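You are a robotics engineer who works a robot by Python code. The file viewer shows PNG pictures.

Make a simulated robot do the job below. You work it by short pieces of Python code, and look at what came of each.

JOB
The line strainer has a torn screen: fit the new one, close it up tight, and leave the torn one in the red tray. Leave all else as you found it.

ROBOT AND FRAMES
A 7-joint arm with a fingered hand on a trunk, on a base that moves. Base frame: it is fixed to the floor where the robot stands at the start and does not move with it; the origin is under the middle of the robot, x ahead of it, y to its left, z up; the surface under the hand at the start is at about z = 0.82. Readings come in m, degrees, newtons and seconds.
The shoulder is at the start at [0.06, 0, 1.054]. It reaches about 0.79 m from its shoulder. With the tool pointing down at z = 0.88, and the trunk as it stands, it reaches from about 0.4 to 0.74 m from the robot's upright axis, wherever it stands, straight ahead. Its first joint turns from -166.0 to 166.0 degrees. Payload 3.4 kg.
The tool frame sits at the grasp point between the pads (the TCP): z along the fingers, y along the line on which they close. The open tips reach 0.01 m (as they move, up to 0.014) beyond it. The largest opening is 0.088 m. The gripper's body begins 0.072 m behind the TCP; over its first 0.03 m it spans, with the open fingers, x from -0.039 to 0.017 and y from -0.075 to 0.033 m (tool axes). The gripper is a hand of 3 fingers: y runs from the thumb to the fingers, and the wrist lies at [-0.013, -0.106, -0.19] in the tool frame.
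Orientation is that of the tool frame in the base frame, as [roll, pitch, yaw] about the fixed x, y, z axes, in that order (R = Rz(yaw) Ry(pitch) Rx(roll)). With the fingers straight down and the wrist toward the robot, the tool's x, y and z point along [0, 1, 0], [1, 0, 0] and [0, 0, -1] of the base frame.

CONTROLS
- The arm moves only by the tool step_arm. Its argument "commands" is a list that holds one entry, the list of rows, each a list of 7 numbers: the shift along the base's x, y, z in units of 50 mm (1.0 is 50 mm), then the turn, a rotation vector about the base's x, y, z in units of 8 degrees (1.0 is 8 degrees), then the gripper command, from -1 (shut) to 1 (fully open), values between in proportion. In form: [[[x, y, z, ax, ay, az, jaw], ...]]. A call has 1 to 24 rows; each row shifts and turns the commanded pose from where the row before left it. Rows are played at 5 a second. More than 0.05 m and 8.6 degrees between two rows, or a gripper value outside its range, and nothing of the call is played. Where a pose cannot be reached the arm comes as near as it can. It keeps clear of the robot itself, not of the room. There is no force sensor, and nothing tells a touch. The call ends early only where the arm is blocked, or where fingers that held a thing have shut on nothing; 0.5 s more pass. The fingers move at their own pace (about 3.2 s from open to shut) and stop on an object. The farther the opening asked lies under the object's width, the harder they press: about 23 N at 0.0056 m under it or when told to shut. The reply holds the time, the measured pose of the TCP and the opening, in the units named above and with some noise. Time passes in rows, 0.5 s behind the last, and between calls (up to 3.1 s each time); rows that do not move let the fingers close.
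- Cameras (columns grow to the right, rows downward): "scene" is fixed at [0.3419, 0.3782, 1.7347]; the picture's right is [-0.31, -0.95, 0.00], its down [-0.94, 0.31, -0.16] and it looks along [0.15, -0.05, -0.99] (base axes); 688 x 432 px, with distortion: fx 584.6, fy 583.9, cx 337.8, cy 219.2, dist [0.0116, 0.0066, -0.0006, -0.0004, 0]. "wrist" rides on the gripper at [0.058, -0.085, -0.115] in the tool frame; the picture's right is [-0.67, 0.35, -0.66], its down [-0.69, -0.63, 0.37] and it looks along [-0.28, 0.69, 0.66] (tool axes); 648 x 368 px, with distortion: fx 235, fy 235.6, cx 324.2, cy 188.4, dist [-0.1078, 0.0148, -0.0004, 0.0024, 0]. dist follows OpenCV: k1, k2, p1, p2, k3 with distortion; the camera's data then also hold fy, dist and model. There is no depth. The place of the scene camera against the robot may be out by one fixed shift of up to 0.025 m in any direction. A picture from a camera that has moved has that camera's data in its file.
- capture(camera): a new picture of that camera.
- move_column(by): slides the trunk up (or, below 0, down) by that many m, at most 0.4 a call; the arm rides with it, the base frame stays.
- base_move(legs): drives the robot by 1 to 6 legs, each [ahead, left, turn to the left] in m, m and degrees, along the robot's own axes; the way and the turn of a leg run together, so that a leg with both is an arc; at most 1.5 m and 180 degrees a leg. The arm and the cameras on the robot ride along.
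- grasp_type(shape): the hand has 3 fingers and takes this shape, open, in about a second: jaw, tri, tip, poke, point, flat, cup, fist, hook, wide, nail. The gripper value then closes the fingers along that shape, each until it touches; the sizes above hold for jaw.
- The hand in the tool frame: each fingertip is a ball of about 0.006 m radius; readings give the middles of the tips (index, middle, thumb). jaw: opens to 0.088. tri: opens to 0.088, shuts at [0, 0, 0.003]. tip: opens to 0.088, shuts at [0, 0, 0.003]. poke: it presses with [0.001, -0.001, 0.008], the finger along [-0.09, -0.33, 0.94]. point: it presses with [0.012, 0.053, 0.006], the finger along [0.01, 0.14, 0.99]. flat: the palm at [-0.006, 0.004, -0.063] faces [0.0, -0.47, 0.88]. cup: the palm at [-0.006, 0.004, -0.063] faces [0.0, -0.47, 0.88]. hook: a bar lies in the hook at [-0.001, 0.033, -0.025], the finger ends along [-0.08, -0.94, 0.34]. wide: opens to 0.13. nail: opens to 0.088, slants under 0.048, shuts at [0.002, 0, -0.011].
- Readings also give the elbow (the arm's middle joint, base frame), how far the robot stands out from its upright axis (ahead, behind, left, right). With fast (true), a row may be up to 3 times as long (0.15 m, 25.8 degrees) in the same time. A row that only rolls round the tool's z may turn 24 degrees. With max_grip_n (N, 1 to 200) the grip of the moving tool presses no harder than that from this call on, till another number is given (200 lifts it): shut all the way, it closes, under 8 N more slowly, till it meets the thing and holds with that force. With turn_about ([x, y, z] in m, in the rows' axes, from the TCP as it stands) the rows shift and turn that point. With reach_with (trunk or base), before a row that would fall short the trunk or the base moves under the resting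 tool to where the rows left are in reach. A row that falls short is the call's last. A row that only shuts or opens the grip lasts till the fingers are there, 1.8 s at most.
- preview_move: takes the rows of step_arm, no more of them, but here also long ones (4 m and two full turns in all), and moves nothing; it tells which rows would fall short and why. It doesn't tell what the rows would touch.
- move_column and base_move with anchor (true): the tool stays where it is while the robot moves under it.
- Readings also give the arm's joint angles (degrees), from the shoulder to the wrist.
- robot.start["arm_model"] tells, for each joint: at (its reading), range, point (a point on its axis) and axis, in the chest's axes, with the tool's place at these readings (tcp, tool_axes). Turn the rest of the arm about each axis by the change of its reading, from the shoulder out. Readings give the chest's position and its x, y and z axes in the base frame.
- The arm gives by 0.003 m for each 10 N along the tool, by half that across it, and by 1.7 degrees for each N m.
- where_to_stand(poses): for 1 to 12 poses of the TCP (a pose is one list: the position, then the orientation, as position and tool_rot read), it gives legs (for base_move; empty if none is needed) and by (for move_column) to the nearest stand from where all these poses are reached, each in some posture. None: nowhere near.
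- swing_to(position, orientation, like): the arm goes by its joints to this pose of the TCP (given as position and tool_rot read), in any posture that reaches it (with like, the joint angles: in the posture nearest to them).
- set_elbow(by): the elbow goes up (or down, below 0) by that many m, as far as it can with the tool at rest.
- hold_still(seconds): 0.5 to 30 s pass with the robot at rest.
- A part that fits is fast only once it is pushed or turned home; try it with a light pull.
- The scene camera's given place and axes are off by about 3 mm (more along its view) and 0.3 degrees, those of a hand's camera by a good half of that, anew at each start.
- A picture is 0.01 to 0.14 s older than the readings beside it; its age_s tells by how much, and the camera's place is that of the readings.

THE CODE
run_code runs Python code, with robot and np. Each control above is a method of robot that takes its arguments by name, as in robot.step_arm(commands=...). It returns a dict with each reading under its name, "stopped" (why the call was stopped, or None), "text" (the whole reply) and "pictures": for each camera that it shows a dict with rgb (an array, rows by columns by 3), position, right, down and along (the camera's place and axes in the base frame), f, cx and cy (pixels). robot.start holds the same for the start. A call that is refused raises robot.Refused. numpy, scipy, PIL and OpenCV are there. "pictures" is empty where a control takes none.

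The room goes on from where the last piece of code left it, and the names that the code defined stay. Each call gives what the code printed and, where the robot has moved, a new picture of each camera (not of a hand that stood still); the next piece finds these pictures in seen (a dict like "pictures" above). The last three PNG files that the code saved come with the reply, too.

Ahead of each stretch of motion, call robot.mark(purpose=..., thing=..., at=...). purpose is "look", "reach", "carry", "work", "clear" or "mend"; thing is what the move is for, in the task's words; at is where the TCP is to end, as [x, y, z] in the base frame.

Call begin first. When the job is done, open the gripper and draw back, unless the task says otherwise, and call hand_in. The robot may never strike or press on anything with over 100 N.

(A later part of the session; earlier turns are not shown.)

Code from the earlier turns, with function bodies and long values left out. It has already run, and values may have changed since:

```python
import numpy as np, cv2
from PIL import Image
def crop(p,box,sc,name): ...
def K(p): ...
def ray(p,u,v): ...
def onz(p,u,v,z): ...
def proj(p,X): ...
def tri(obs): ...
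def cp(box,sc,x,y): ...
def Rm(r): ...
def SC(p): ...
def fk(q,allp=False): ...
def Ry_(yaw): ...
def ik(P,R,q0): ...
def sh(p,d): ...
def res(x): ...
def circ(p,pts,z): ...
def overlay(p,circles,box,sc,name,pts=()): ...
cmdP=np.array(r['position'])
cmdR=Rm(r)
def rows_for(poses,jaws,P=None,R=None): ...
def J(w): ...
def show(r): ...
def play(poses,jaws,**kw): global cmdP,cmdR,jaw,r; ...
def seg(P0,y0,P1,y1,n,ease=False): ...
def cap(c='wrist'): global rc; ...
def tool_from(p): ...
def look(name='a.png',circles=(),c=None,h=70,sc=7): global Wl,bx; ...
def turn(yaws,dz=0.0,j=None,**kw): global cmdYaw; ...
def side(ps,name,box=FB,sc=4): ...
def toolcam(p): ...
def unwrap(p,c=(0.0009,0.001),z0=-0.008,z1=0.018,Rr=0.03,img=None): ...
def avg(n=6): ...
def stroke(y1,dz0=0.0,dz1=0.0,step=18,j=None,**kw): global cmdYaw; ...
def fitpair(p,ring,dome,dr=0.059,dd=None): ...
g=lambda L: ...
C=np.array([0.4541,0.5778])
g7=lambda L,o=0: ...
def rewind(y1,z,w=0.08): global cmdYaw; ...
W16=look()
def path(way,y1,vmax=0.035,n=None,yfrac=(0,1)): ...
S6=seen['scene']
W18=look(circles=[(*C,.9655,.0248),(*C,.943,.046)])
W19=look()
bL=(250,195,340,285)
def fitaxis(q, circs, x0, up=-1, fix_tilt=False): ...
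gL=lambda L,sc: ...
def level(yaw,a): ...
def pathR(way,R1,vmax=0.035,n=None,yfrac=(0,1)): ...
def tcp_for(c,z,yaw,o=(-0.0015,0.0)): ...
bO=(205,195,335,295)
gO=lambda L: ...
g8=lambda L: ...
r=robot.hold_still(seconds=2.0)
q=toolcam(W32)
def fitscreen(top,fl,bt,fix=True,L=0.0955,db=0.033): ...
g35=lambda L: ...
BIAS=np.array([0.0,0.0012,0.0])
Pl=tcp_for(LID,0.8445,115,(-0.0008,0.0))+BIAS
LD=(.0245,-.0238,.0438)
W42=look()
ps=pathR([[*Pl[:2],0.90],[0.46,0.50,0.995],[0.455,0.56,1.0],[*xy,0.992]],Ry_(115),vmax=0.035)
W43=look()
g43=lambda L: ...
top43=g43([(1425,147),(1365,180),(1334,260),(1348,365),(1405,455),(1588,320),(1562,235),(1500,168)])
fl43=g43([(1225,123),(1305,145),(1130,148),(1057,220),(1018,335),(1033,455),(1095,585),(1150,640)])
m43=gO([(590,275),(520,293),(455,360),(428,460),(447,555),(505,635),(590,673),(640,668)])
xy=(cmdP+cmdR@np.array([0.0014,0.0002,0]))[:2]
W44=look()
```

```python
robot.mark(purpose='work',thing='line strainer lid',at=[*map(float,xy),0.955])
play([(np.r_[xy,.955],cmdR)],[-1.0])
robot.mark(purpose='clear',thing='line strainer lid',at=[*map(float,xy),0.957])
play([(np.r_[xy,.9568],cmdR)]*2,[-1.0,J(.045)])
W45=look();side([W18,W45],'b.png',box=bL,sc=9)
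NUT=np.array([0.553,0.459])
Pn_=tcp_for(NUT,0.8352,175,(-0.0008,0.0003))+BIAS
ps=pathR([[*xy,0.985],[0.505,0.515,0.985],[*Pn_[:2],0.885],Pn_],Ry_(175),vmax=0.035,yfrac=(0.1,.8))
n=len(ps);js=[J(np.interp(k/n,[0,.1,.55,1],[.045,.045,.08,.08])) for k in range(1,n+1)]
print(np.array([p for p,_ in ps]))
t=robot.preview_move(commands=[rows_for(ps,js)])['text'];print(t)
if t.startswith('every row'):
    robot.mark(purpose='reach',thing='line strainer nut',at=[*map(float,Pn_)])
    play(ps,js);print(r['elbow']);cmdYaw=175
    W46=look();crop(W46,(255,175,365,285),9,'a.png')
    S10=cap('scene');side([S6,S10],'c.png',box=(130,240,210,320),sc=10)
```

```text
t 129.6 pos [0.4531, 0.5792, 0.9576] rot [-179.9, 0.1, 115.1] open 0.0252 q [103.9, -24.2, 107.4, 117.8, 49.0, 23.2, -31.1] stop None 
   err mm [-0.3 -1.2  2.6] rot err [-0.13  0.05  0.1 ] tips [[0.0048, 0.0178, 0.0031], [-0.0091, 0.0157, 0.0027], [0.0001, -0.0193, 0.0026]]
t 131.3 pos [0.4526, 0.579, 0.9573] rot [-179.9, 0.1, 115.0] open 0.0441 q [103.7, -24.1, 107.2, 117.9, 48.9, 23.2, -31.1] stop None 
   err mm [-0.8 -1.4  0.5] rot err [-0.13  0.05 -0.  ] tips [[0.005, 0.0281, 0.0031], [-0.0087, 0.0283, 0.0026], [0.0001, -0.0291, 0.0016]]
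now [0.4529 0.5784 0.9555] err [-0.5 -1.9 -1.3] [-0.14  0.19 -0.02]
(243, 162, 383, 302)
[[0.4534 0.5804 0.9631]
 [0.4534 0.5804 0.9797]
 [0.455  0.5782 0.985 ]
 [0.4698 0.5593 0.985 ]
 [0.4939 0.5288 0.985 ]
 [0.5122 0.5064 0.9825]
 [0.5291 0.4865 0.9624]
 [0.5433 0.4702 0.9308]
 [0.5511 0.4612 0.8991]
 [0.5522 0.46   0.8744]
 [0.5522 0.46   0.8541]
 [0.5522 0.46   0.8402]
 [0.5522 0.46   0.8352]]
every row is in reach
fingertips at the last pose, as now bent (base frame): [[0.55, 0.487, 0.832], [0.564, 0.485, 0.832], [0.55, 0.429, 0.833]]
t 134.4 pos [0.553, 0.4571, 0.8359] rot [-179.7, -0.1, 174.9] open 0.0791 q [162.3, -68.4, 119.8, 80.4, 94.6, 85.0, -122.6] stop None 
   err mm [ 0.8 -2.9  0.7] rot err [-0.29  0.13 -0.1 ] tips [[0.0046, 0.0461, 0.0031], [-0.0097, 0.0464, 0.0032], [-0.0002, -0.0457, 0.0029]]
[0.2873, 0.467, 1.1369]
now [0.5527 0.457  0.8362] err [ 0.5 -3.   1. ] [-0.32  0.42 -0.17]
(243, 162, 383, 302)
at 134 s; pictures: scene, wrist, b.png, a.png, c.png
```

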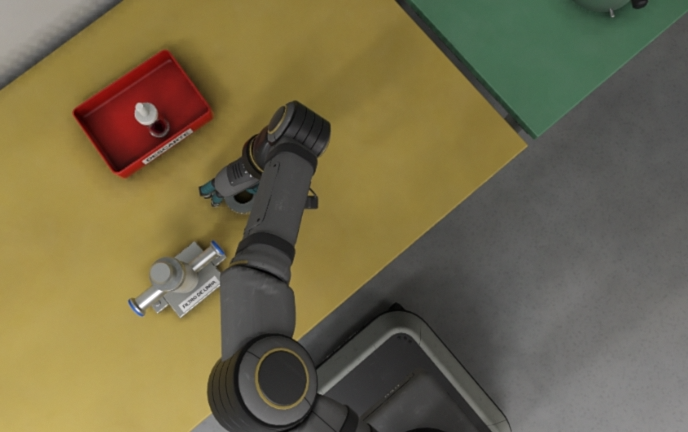

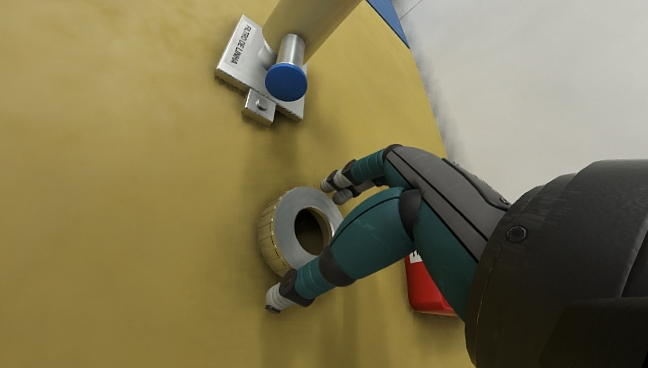

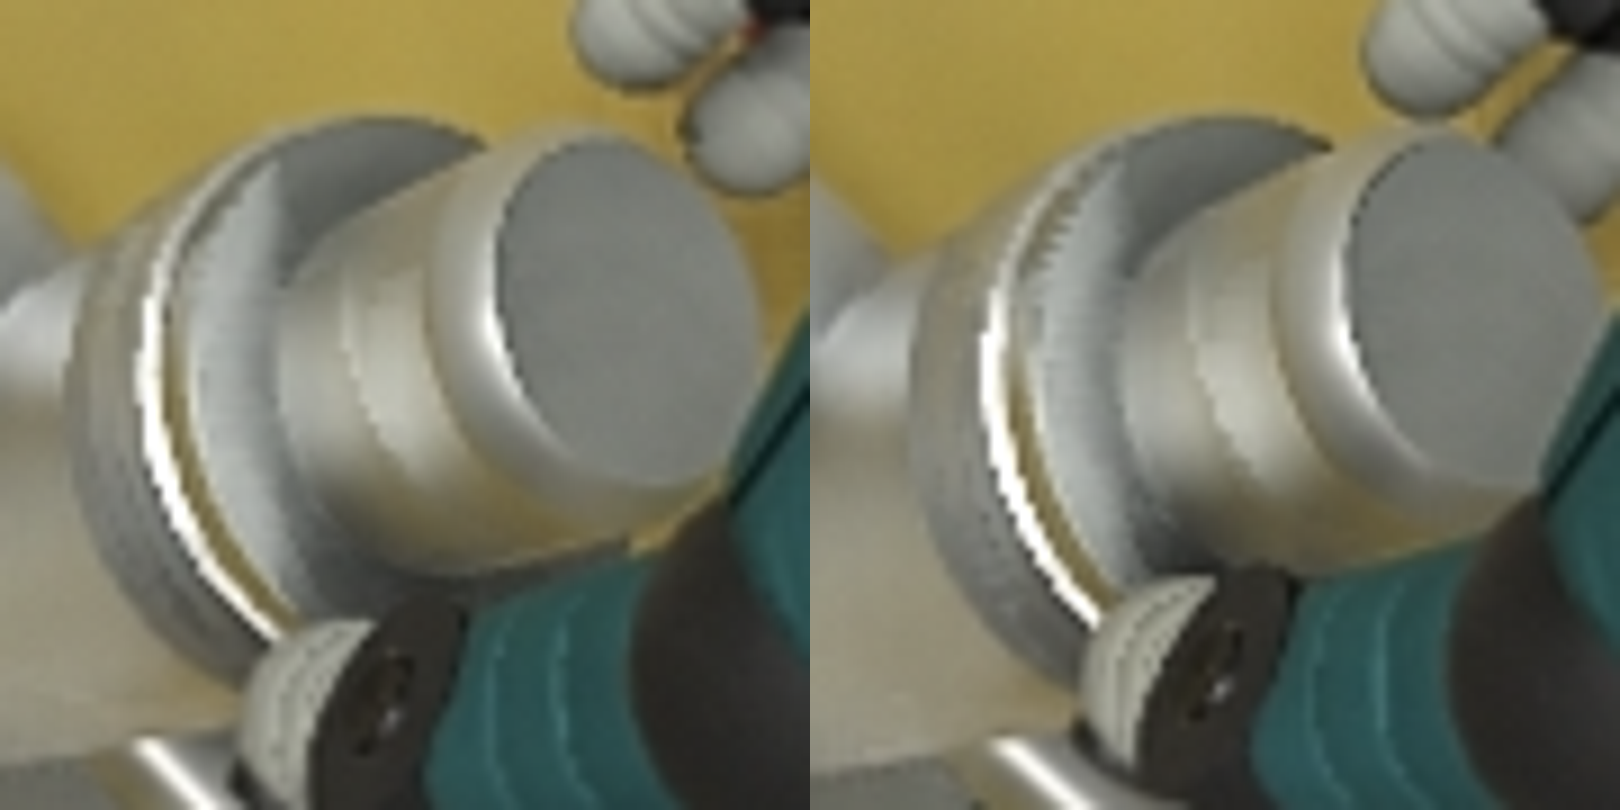

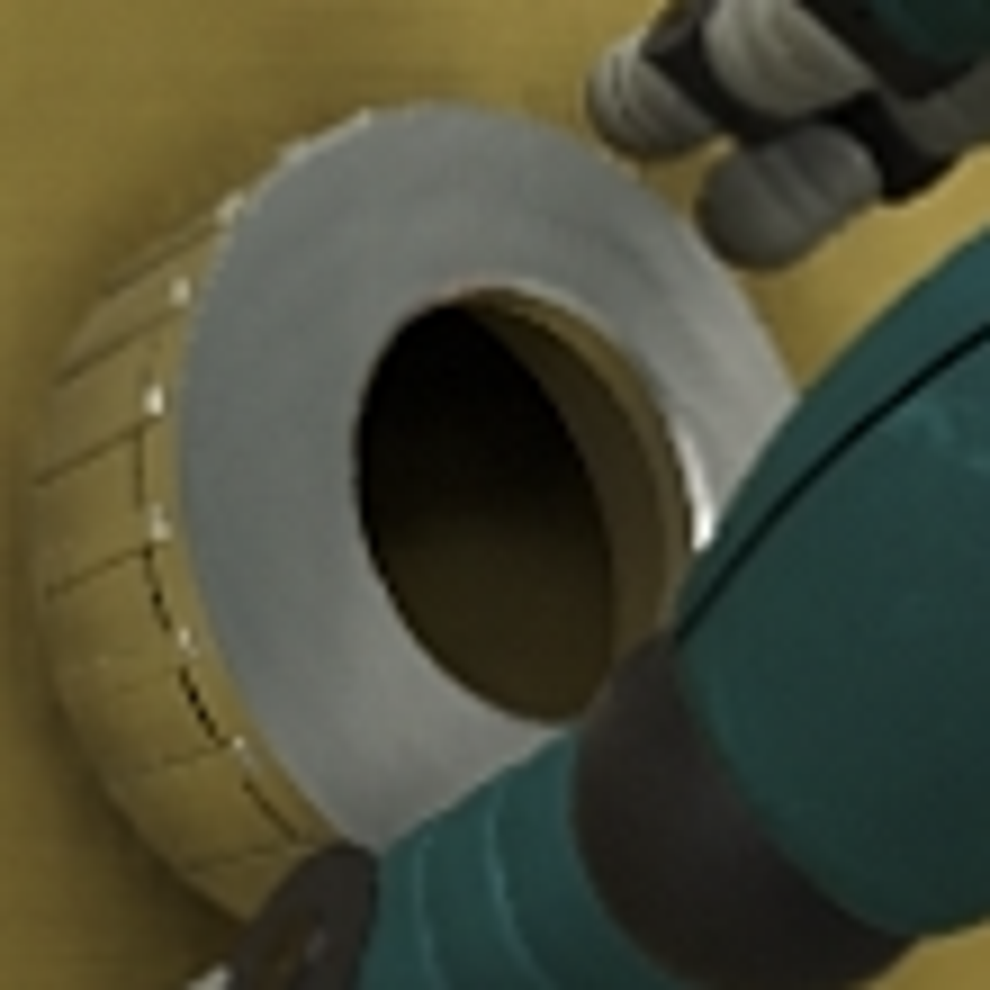

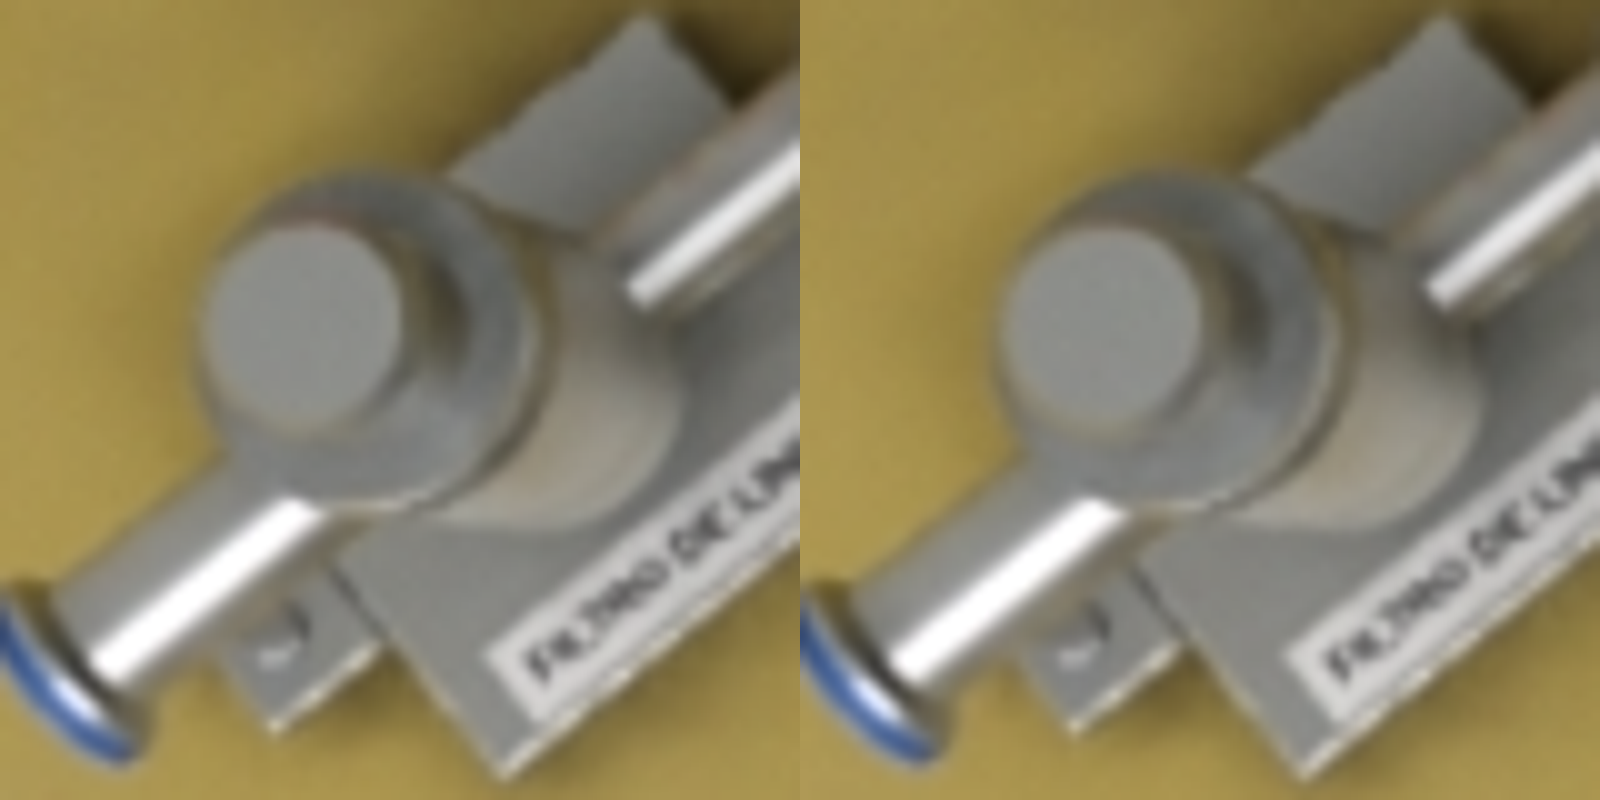

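```python
n46=g([(440,101),(560,130),(680,228),(790,395),(330,135),(230,235),(182,420),(200,590),(260,740),(350,840)])
for z in(-.005,-.003,-.001,.001):print(z,circ(q,n46,z))
print(r['text'])
for y1 in(250,230,200):
    ps=[(np.r_[NUT,0.93],Ry_(175+(y1-175)*.3)),(np.r_[0.5,0.52,0.995],Ry_(175+(y1-175)*.7)),(np.r_[C,0.992],Ry_(y1)),(np.r_[C,0.953],Ry_(y1))]+[(np.r_[C,0.953],Ry_(y)) for y in range(y1-20,0,-20)]
    print(y1,robot.preview_move(commands=[rows_for(ps,[-1]*len(ps))])['text'])
```

```text
-0.005 [ 0.0026 -0.0013  0.0578  0.0003]
-0.003 [0.0016 0.0002 0.0588 0.0003]
-0.001 [0.0006 0.0017 0.0599 0.0003]
0.001 [-0.0004  0.0033  0.0609  0.0003]
t: 134.4
position: [0.553, 0.4571, 0.8359]
tool_rot: [-179.7, -0.1, 174.9]
opening: 0.0791
shape: jaw
fingertips: [[0.0046, 0.0461, 0.0031], [-0.0097, 0.0464, 0.0032], [-0.0002, -0.0457, 0.0029]]
joint angles: [162.3, -68.4, 119.8, 80.4, 94.6, 85.0, -122.6]
elbow: [0.2873, 0.467, 1.1369]
joints allow a turn about the tool's z of: [90.0, -20.0]
trunk travel left (down, up): [-0.527, 0.063]
robot x, y, heading: [0.0236, 0.3121, 21.5]
stands out: [0.592, 0.277, 0.27, 0.263]
chest position: [0.0209, 0.3124, 1.0539]
chest axes: [[0.9298, 0.3681, -0.0001], [-0.3681, 0.9298, -0.0005], [-0.0001, 0.0005, 1.0]]
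250 every row is in reach
fingertips at the last pose, as now bent (base frame): [[0.467, 0.532, 0.949], [0.453, 0.529, 0.949], [0.446, 0.621, 0.951]]
230 every row is in reach
fingertips at the last pose, as now bent (base frame): [[0.467, 0.532, 0.949], [0.453, 0.529, 0.949], [0.446, 0.621, 0.951]]
200 every row is in reach
fingertips at the last pose, as now bent (base frame): [[0.475, 0.535, 0.949], [0.461, 0.53, 0.949], [0.439, 0.619, 0.951]]
at 134 s; pictures: scene, wrist
```

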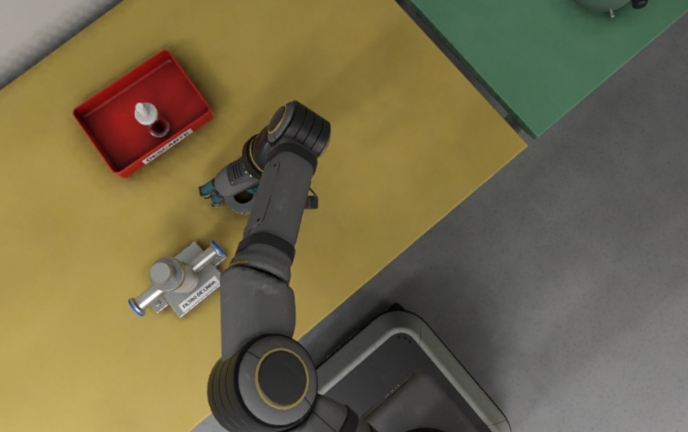

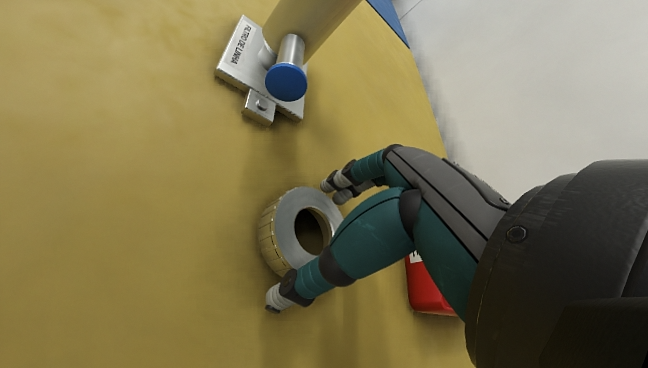

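```python
P=cmdP+cmdR@np.array([0.0021,0.0,0.0007])
robot.mark(purpose='reach',thing='line strainer nut',at=[*map(float,P)])
play([(P,cmdR)]*3,[J(.074),-1.0,-1.0],max_grip_n=12)
W47=look()
robot.mark(purpose='carry',thing='line strainer nut',at=[*map(float,C),0.953])
Pk=P.copy()
play([(P+[0,0,d],cmdR) for d in(0.003,0.008)],[-1.0]*2)
W48=look();side([W47,W48],'a.png',box=(255,175,365,285),sc=7)
ps=pathR([[*Pk[:2],0.89],[0.512,0.51,0.99],[0.465,0.565,1.0],[*(C+[0,.0012]),0.992]],Ry_(245),vmax=0.03,yfrac=(0.15,.95))
print(np.array([p for p,_ in ps]))
print(robot.preview_move(commands=[rows_for(ps,[-1]*len(ps))])['text'])
CP=np.array(r['chest position']);CA=np.array(r['chest axes'])
qq=np.array(r['joint angles'])
for p,R_ in ps[1::2]+[(np.r_[C,0.953],Ry_(y)) for y in range(245,0,-20)]:
    qq,e=ik(CA@(p-CP),CA@R_,qq);print(qq.round(),round(e,3),CA.T@fk(qq,True)[2][3]+CP)
```

```text
t 136.5 pos [0.5502, 0.4586, 0.8339] rot [-179.7, -0.1, 174.9] open 0.057 q [161.9, -68.3, 119.9, 81.2, 94.7, 84.7, -123.0] stop None 
   err mm [ 0.1 -1.6 -0.6] rot err [-0.29  0.13 -0.1 ] tips [[0.0049, 0.0364, 0.0048], [-0.0105, 0.0334, 0.0038], [0.0008, -0.0316, 0.0033]]
now [0.5508 0.4592 0.8346] err [ 0.7 -1.   0.1] [-0.27  0.32 -0.2 ]
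(243, 162, 383, 302)
t 137.7 pos [0.5506, 0.4576, 0.8424] rot [-179.7, -0.2, 174.9] open 0.0567 q [161.5, -67.5, 119.3, 81.5, 94.2, 85.2, -122.5] stop None 
   err mm [ 0.5 -2.6 -0.1] rot err [-0.28  0.23 -0.1 ] tips [[0.0049, 0.0364, 0.0048], [-0.0105, 0.0334, 0.0038], [0.0013, -0.0316, 0.0019]]
now [0.55   0.4588 0.8414] err [-0.1 -1.4 -1.1] [-0.22  0.32 -0.18]
(243, 162, 383, 302)
[[0.5501 0.4602 0.847 ]
 [0.5501 0.4602 0.8595]
 [0.5501 0.4602 0.878 ]
 [0.5496 0.4608 0.9004]
 [0.5445 0.4676 0.9284]
 [0.5346 0.4808 0.9577]
 [0.5218 0.4976 0.9809]
 [0.5084 0.5144 0.9916]
 [0.4915 0.534  0.9967]
 [0.4749 0.5531 0.9994]
 [0.4632 0.5672 0.9997]
 [0.4565 0.5759 0.9944]
 [0.4541 0.579  0.992 ]]
every row is in reach
fingertips at the last pose, as now bent (base frame): [[0.42, 0.588, 0.986], [0.428, 0.601, 0.987], [0.482, 0.563, 0.99]]
[ 161.  -66.  118.   82.   93.   86. -122.] 0.0 [0.2815 0.4709 1.1472]
[ 161.  -72.  106.   72.   98.  103. -125.] 0.0 [0.2894 0.4722 1.1251]
[ 161.  -68.  104.   65.   92.  112. -128.] 0.0 [0.2844 0.4678 1.1454]
[ 160.  -58.  117.   60.   76.  112. -131.] 0.0 [0.2692 0.4626 1.1797]
[ 156.  -53.  125.   60.   66.  112. -136.] 0.0 [0.2517 0.4718 1.1946]
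[ 157.  -52.  137.   56.   55.  112. -140.] 0.0 [0.2516 0.4702 1.1962]
[ 156.  -54.  138.   60.   55.  108. -145.] 0.0 [0.2529 0.4789 1.1856]
[ 153.  -48.  135.   73.   61.   98. -134.] 0.0 [0.2348 0.4758 1.2096]
[ 148.  -42.  131.   85.   66.   87. -123.] 0.0 [0.2114 0.4727 1.2327]
[ 141.  -36.  126.   97.   70.   74. -112.] 0.0 [0.1838 0.4683 1.2534]
[131. -30. 120. 107.  73.  59. -99.] 0.0 [0.1539 0.4622 1.2704]
[118. -27. 112. 114.  74.  44. -83.] 0.0 [0.1241 0.4597 1.2801]
[104. -32. 101. 118.  73.  34. -60.] 0.0 [0.091  0.4812 1.2714]
[ 95. -47.  93. 118.  70.  35. -30.] 0.0 [0.0558 0.5264 1.2318]
[ 93. -63.  88. 114.  63.  44.   2.] 0.0 [0.0369 0.5638 1.1749]
[ 96. -74.  84. 106.  56.  57.  29.] 0.0 [0.0418 0.5833 1.129 ]
[101. -80.  83.  96.  51.  72.  51.] 0.0 [0.0647 0.5919 1.1026]
[109. -81.  84.  84.  46.  86.  72.] 0.0 [0.098  0.5922 1.0987]
[118. -81.  85.  71.  46. 100.  91.] 0.0 [0.1384 0.5859 1.0978]
at 138 s; pictures: scene, wrist, a.png
```

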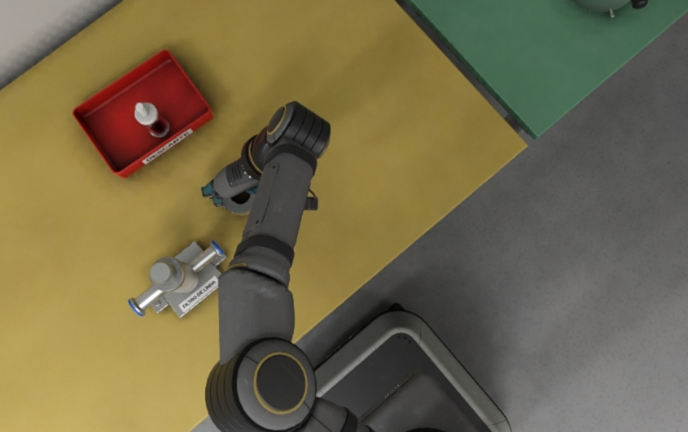

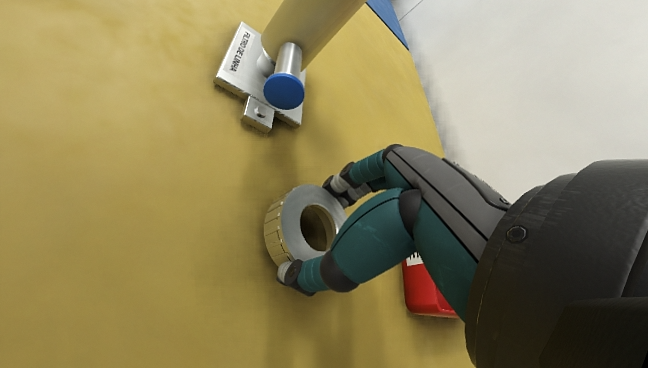

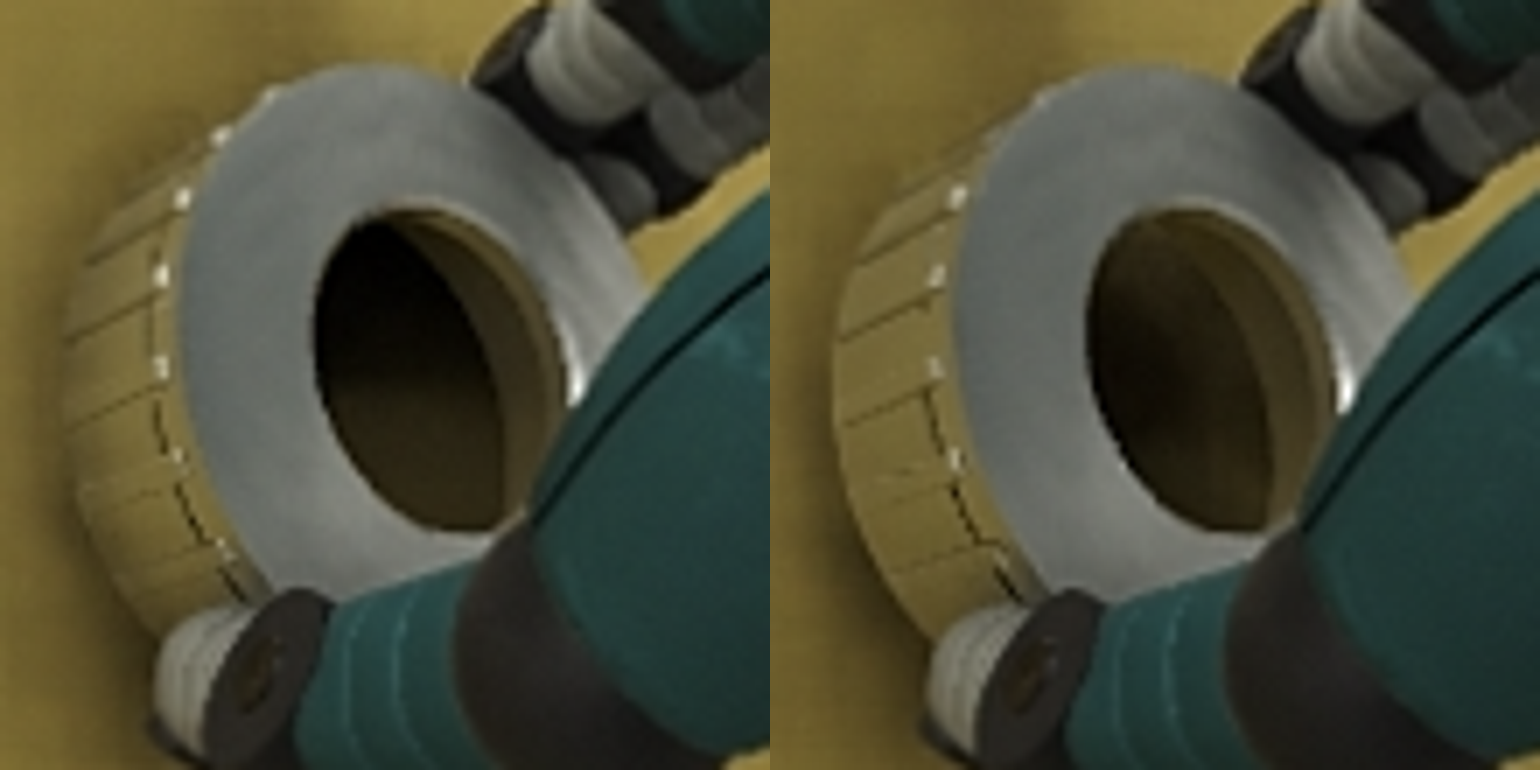

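```python
n48=g7([(1145,64),(1240,88),(1330,160),(1410,295),(1055,95),(985,180),(953,310),(972,450),(1035,585)],770)
h48=g7([(1180,199),(1120,225),(1086,310),(1100,410),(1160,500),(1240,535),(1290,262)],770)
o48,a48,e=fitaxis(q,[(n48,0,.059)],[0,0,-.004]);print(o48,a48,e)
o48,_,e=fitaxis(q,[(n48,0,.059)],[0,0,-.004],fix_tilt=True);print(o48,e)
Pa=tcp_for(C,0.99,230,o48[:2])+BIAS;print(Pa)
ps=pathR([[*Pk[:2],0.89],[0.512,0.51,0.988],[0.467,0.565,0.997],Pa],Ry_(230),vmax=0.028,yfrac=(0.35,1.0))
t=robot.preview_move(commands=[rows_for(ps,[-1]*len(ps))])['text'];print(t)
if t.startswith('every row'):
    play(ps,[-1.0]*len(ps));cmdYaw=230;print(r['elbow'])
    W49=look();crop(W49,(230,175,360,285),8,'a.png')
```

```text
[ 0.0006  0.0013 -0.0064] [-0.0567  0.004  -0.9984] 0.06650420959164026
[-0.0002  0.0039 -0.0038] 0.45540470696264485
[0.4569 0.5764 0.99  ]
every row is in reach
fingertips at the last pose, as now bent (base frame): [[0.427, 0.594, 0.985], [0.438, 0.604, 0.986], [0.48, 0.554, 0.988]]
t 141.1 pos [0.4585, 0.5736, 0.9898] rot [-179.7, 0.1, -130.4] open 0.0581 q [147.9, -55.9, 116.3, 65.1, 72.5, 112.5, -137.1] stop None 
   err mm [ 1.6 -2.8 -0.2] rot err [-0.12 -0.29 -0.4 ] tips [[0.0049, 0.0364, 0.0048], [-0.0088, 0.0339, 0.0037], [-0.0004, -0.0311, 0.0042]]
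[0.2348, 0.4974, 1.1897]
now [0.4574 0.5739 0.9894] err [ 0.5 -2.4 -0.6] [-0.28 -0.22 -0.46]
(243, 162, 383, 302)
at 141 s; pictures: scene, wrist, a.png
```

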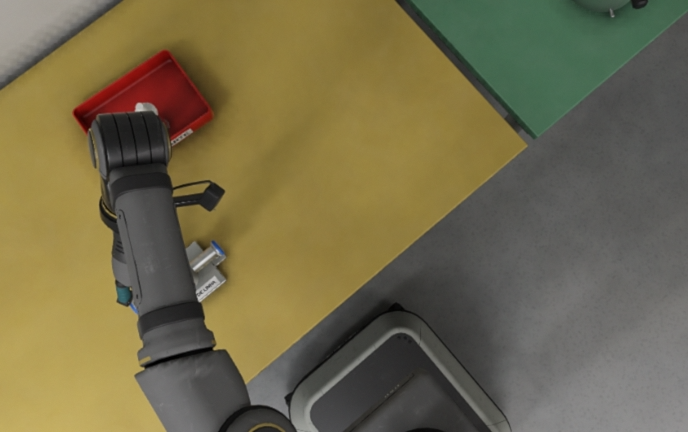

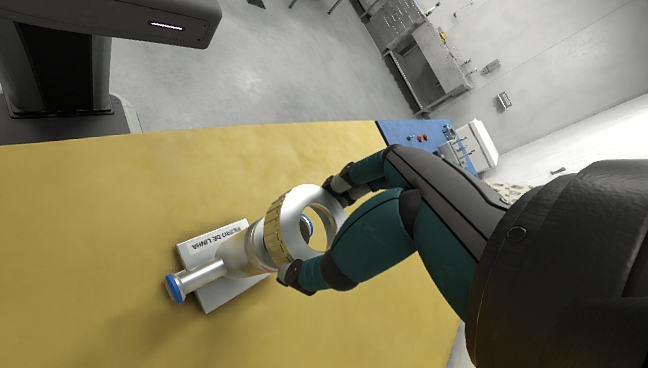

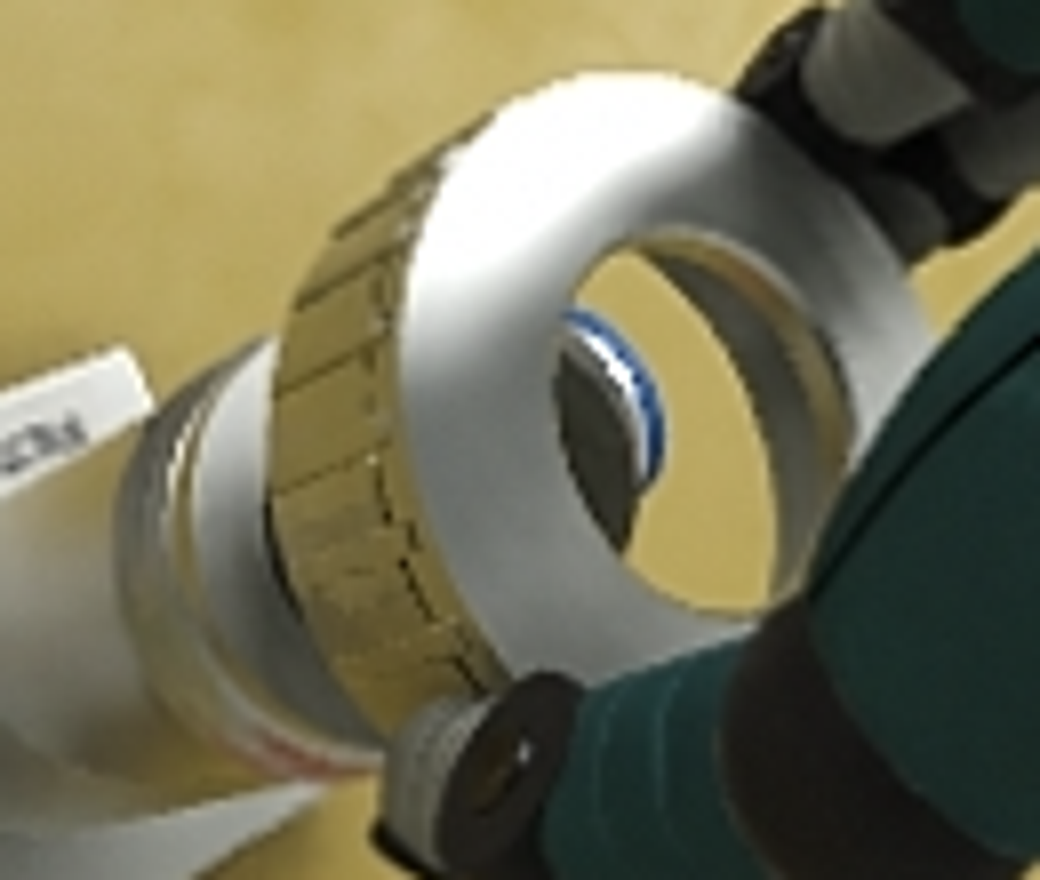

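```python
from scipy.ndimage import map_coordinates,gaussian_filter1d
def basis(a):
    u=np.array([1.,0,0])-a*a[0];u/=np.linalg.norm(u);v=np.cross(u,a);return u,v
def cpts(o,a,h,d,ang):
    u,v=basis(a);t=np.radians(np.array(ang,float));return o+a*h+d/2*(np.outer(np.cos(t),u)+np.outer(np.sin(t),v))
def edges(p,o,a,h,d,ang,w=1.6):
    U=proj(q,cpts(o,a,h,d,ang));T_=proj(q,cpts(o,a,h,d,np.array(ang)+.5))-U;T_/=np.linalg.norm(T_,axis=1)[:,None];N=np.c_[-T_[:,1],T_[:,0]]
    s_=np.arange(-w-1,w+1.01,.1);out=[];im=p['rgb'].astype(float)
    for u,n,t in zip(U,N,T_):
        pr=np.mean([[map_coordinates(im[...,c],[u[1]+s_*n[1]+k*t[1],u[0]+s_*n[0]+k*t[0]],order=1) for c in range(3)] for k in(-1,0,1)],0)
        gm=np.linalg.norm(gaussian_filter1d(pr,5,axis=1,order=1),axis=0);gm[np.abs(s_)>w]=0
        out.append(u+n*s_[gm.argmax()])
    return out
def drawpts(p,pts,box,sc):
    im=np.array(Image.fromarray(p['rgb']).crop(box).resize(((box[2]-box[0])*sc,(box[3]-box[1])*sc),Image.BICUBIC))
    for u,v in pts: cv2.circle(im,(int((u+.5-box[0])*sc),int((v+.5-box[1])*sc)),2,(255,0,0),-1)
    return im
ims=[];UP=np.array([0,0,-1.])
for nm,p,o0,a0,angs in(('flat',W46,np.array([.0014,.0006,-.0026]),UP,list(range(-75,160,8))),('W16',W16,np.array([-.0008,.0014,-.0023]),UP,list(range(-70,160,8))),('W48',W48,np.array([.0006,.0013,-.0064]),a48,list(range(-70,160,8))),('W49',W49,np.array([.0006,.0013,-.0064]),a48,list(range(-70,160,8)))):
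    o_,a_=o0,a0
    for it in range(3):
        E=edges(p,o_,a_,0,.059,angs,1.2);o_,a_,e=fitaxis(q,[(E,0,.059)],o_)
    print(nm,o_,a_,e,'| fixed',fitaxis(q,[(E,0,.059)],o_,fix_tilt=True)[::2])
    ims.append(drawpts(p,E+list(proj(q,cpts(o_,a_,-.019,.061,range(-80,30,8)))),(250,175,355,285),4))
Image.fromarray(np.hstack(ims)).save('a.png')
g49=lambda L:[cp((230,175),8,*u) for u in L]
f49=g49([(265,342),(220,400),(194,490),(205,590),(255,685),(330,742),(375,750)])
for z in(.045,.047,.049,.051):print(z,circ(q,f49,z))
print(fitaxis(q,[(f49,0,.0438)],[0,0,.047],fix_tilt=True))
print(fitaxis(q,[(f49,-.0238,.0438),(g49([(565,355),(610,400),(634,470),(628,540)]),0,.0245)],[0,0,.023],fix_tilt=True))
Pn,Rn=tool_from(W49);print(Rn.T@(np.r_[C,.9655]-Pn))
```

```text
flat [ 0.002   0.0005 -0.0032] [ 0.0239 -0.0062 -0.9997] 0.4840854307979785 | fixed (array([ 0.0025, -0.0011, -0.0049]), np.float64(0.5024628045393944))
W16 [-0.0025  0.0058  0.0035] [ 0.0058 -0.0689 -0.9976] 0.5588290366305143 | fixed (array([-0.0007,  0.0019, -0.0017]), np.float64(0.6974963703544605))
W48 [-0.0008  0.008   0.0004] [ 0.0163 -0.0225 -0.9996] 0.4778249320283487 | fixed (array([-0.    ,  0.0058, -0.0022]), np.float64(0.4977803603758708))
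W49 [-0.      0.0054 -0.002 ] [-0.0059 -0.0151 -0.9999] 0.4520021155638257 | fixed (array([ 0.0003,  0.0049, -0.0027]), np.float64(0.4696769289777552))
0.045 [0.001  0.0052 0.0446 0.0002]
0.047 [0.0002 0.0063 0.0451 0.0002]
0.049 [-0.0005  0.0074  0.0457  0.0002]
0.051 [-0.0012  0.0086  0.0463  0.0002]
(array([0.002 , 0.0035, 0.0419]), array([ 0.,  0., -1.]), np.float64(0.19791786995406746))
(array([0.0011, 0.0052, 0.0221]), array([ 0.,  0., -1.]), np.float64(0.2305272820608857))
[-0.0008  0.0052  0.0239]
at 141 s; pictures: a.png
```

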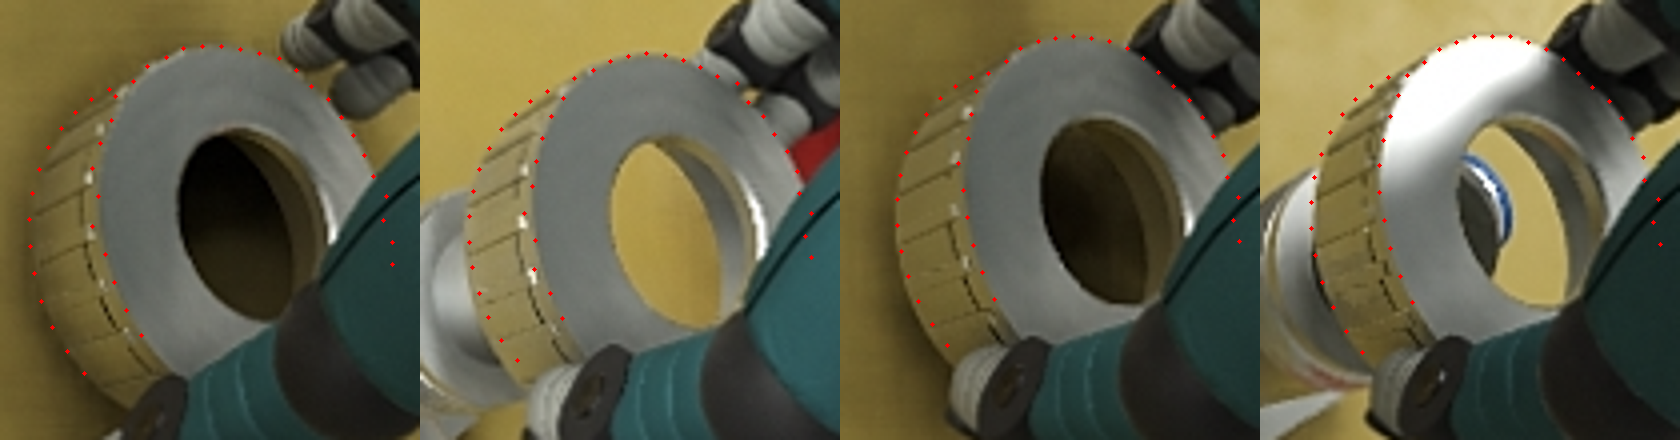

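```python
ims=[]
angs=list(range(-68,122,5))
for nm,p,o0 in(('flat',W46,[.0014,.0006,-.0026]),('W16',W16,[-.0008,.0014,-.0023]),('W47',W47,[-.0002,.0039,-.0038]),('W48',W48,[-.0002,.0039,-.0038]),('W49',W49,[-.0002,.0039,-.0038])):
    o_,a_=np.array(o0),UP
    for it in range(3):
        E=edges(p,o_,a_,0,.059,angs,1.4);o_,a_,e=fitaxis(q,[(E,0,.059)],o_)
    print(nm,o_,a_,round(e,2),'| fixed',fitaxis(q,[(E,0,.059)],o_,fix_tilt=True)[::2])
    ims.append(drawpts(p,E+list(proj(q,cpts(o_,a_,-.019,.061,range(-80,30,8)))),(250,175,355,285),4))
Image.fromarray(np.hstack(ims[:2]+ims[3:])).save('a.png')
```

```text
flat [ 0.0014  0.0026 -0.0006] [ 0.0205 -0.0269 -0.9994] 0.43 | fixed (array([ 0.0024, -0.0006, -0.0044]), np.float64(0.4433388597280446))
W16 [ 0.0006 -0.0027 -0.007 ] [-0.018   0.0183 -0.9997] 0.44 | fixed (array([-0.0003, -0.0003, -0.0042]), np.float64(0.4457318398762902))
W47 [ 0.0015  0.0016 -0.0073] [ 0.0268  0.0299 -0.9992] 0.32 | fixed (array([ 0.001 ,  0.0028, -0.0053]), np.float64(0.38870977626948733))
W48 [ 0.0016  0.0004 -0.0086] [-0.0041  0.0474 -0.9989] 0.27 | fixed (array([ 0.    ,  0.0049, -0.0031]), np.float64(0.30510560307807727))
W49 [ 0.0022 -0.0016 -0.0104] [-0.0108  0.0483 -0.9988] 0.25 | fixed (array([ 0.0006,  0.0032, -0.0046]), np.float64(0.2910723809645669))
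at 141 s; pictures: a.png
```

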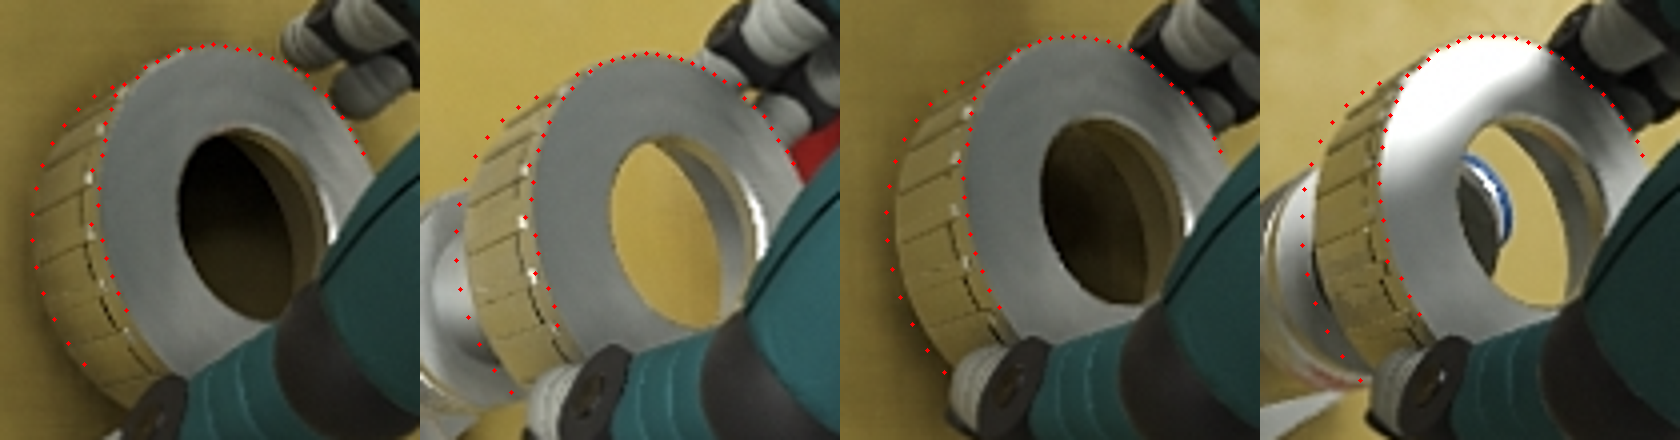

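```python
xy=(cmdP+cmdR@np.array([0.0002,0.0019,0]))[:2]
robot.mark(purpose='carry',thing='line strainer nut',at=[*map(float,xy),0.953])
play([(np.r_[xy,z],cmdR) for z in(.985,.978,.972,.967,.963,.959,.956,.953)],[-1.0]*8)
W50=look();side([W49,W50],'a.png',box=(255,175,365,285),sc=7)
```

```text
t 143.0 pos [0.4565, 0.5773, 0.953] rot [-179.8, -0.1, -129.8] open 0.0579 q [146.9, -58.6, 117.5, 68.5, 73.0, 109.1, -140.6] stop None 
   err mm [ 1.2 -0.1  0. ] rot err [-0.21 -0.09  0.2 ] tips [[0.0049, 0.0364, 0.0048], [-0.0088, 0.0339, 0.0037], [0.0008, -0.0309, 0.003]]
now [0.4556 0.5761 0.952 ] err [ 0.3 -1.3 -1. ] [-0.26 -0.11  0.05]
(243, 162, 383, 302)
at 143 s; pictures: scene, wrist, a.png
```

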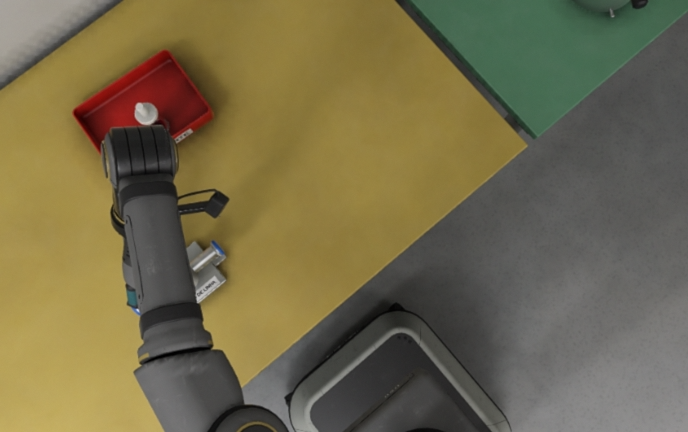

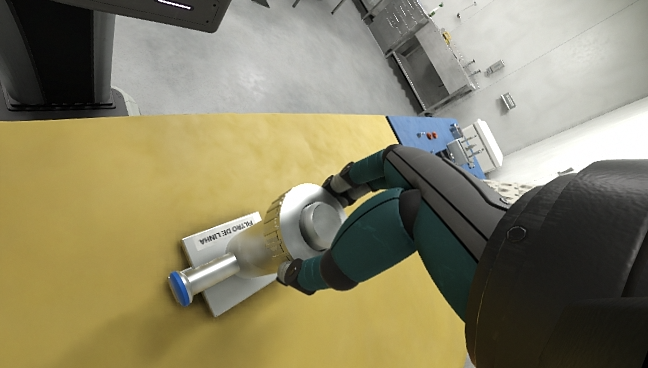

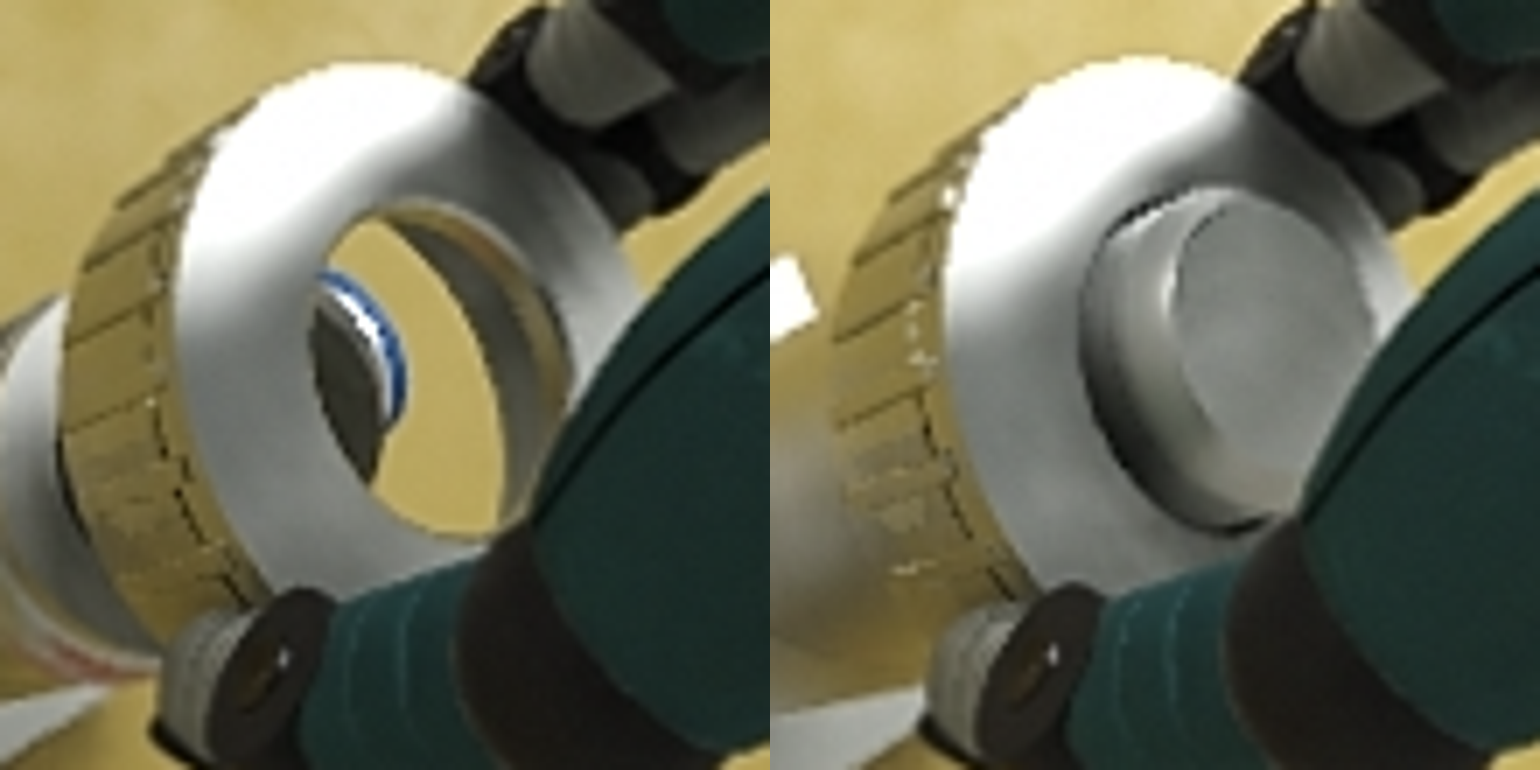

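```python
print(fitpair(W50,g7([(1140,57),(1235,82),(1330,158),(1410,290),(1045,88),(975,175),(943,305),(962,445),(1028,580)],770),g7([(1248,200),(1195,233),(1174,305),(1192,390),(1320,232),(1370,320)],770),dd=.0248))
oN=np.array([0.0005,0.0026,0]);Cc=cmdP+cmdR@oN;print(Cc)
Cc[:2]=[0.4537,0.5786]
robot.mark(purpose='work',thing='line strainer nut',at=[*map(float,C),0.949])
ps=[(cmdP+[0,0,-.0015],cmdR)]
ys=list(np.linspace(230,18,26)[1:])
ps+=[(np.r_[Cc[:2],0.9515-0.0027*(230-y)/212]-Ry_(y)@oN,Ry_(y)) for y in ys]
play(ps[:12],[-1.0]*12);W51=look()
side([W50,W51],'a.png',box=(255,175,365,285),sc=7)
Image.fromarray(np.vstack([unwrap(W50,c=(0,.003)),unwrap(W51,c=(0,.003))])).save('b.png')
```

```text
(array([  0.9677,   3.0497,  -4.9027, -13.3702,  25.    ]), np.float64(8.46751959590294), np.float64(0.3003184319390112))
[0.453  0.5787 0.953 ]
t 145.9 pos [0.4541, 0.5753, 0.9514] rot [180.0, 0.1, 136.6] open 0.0584 q [106.0, -49.5, 92.5, 116.7, 91.7, 57.4, -77.8] stop None 
   err mm [ 1.8 -1.1  1.1] rot err [-0.07 -0.07 -0.12] tips [[0.0049, 0.0364, 0.0048], [-0.0088, 0.0339, 0.0037], [-0.0006, -0.0316, 0.0034]]
now [0.4523 0.5759 0.9509] err [-0.  -0.5  0.6] [-0.03  0.13 -0.11]
(243, 162, 383, 302)
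at 146 s; pictures: scene, wrist, a.png, b.png
```

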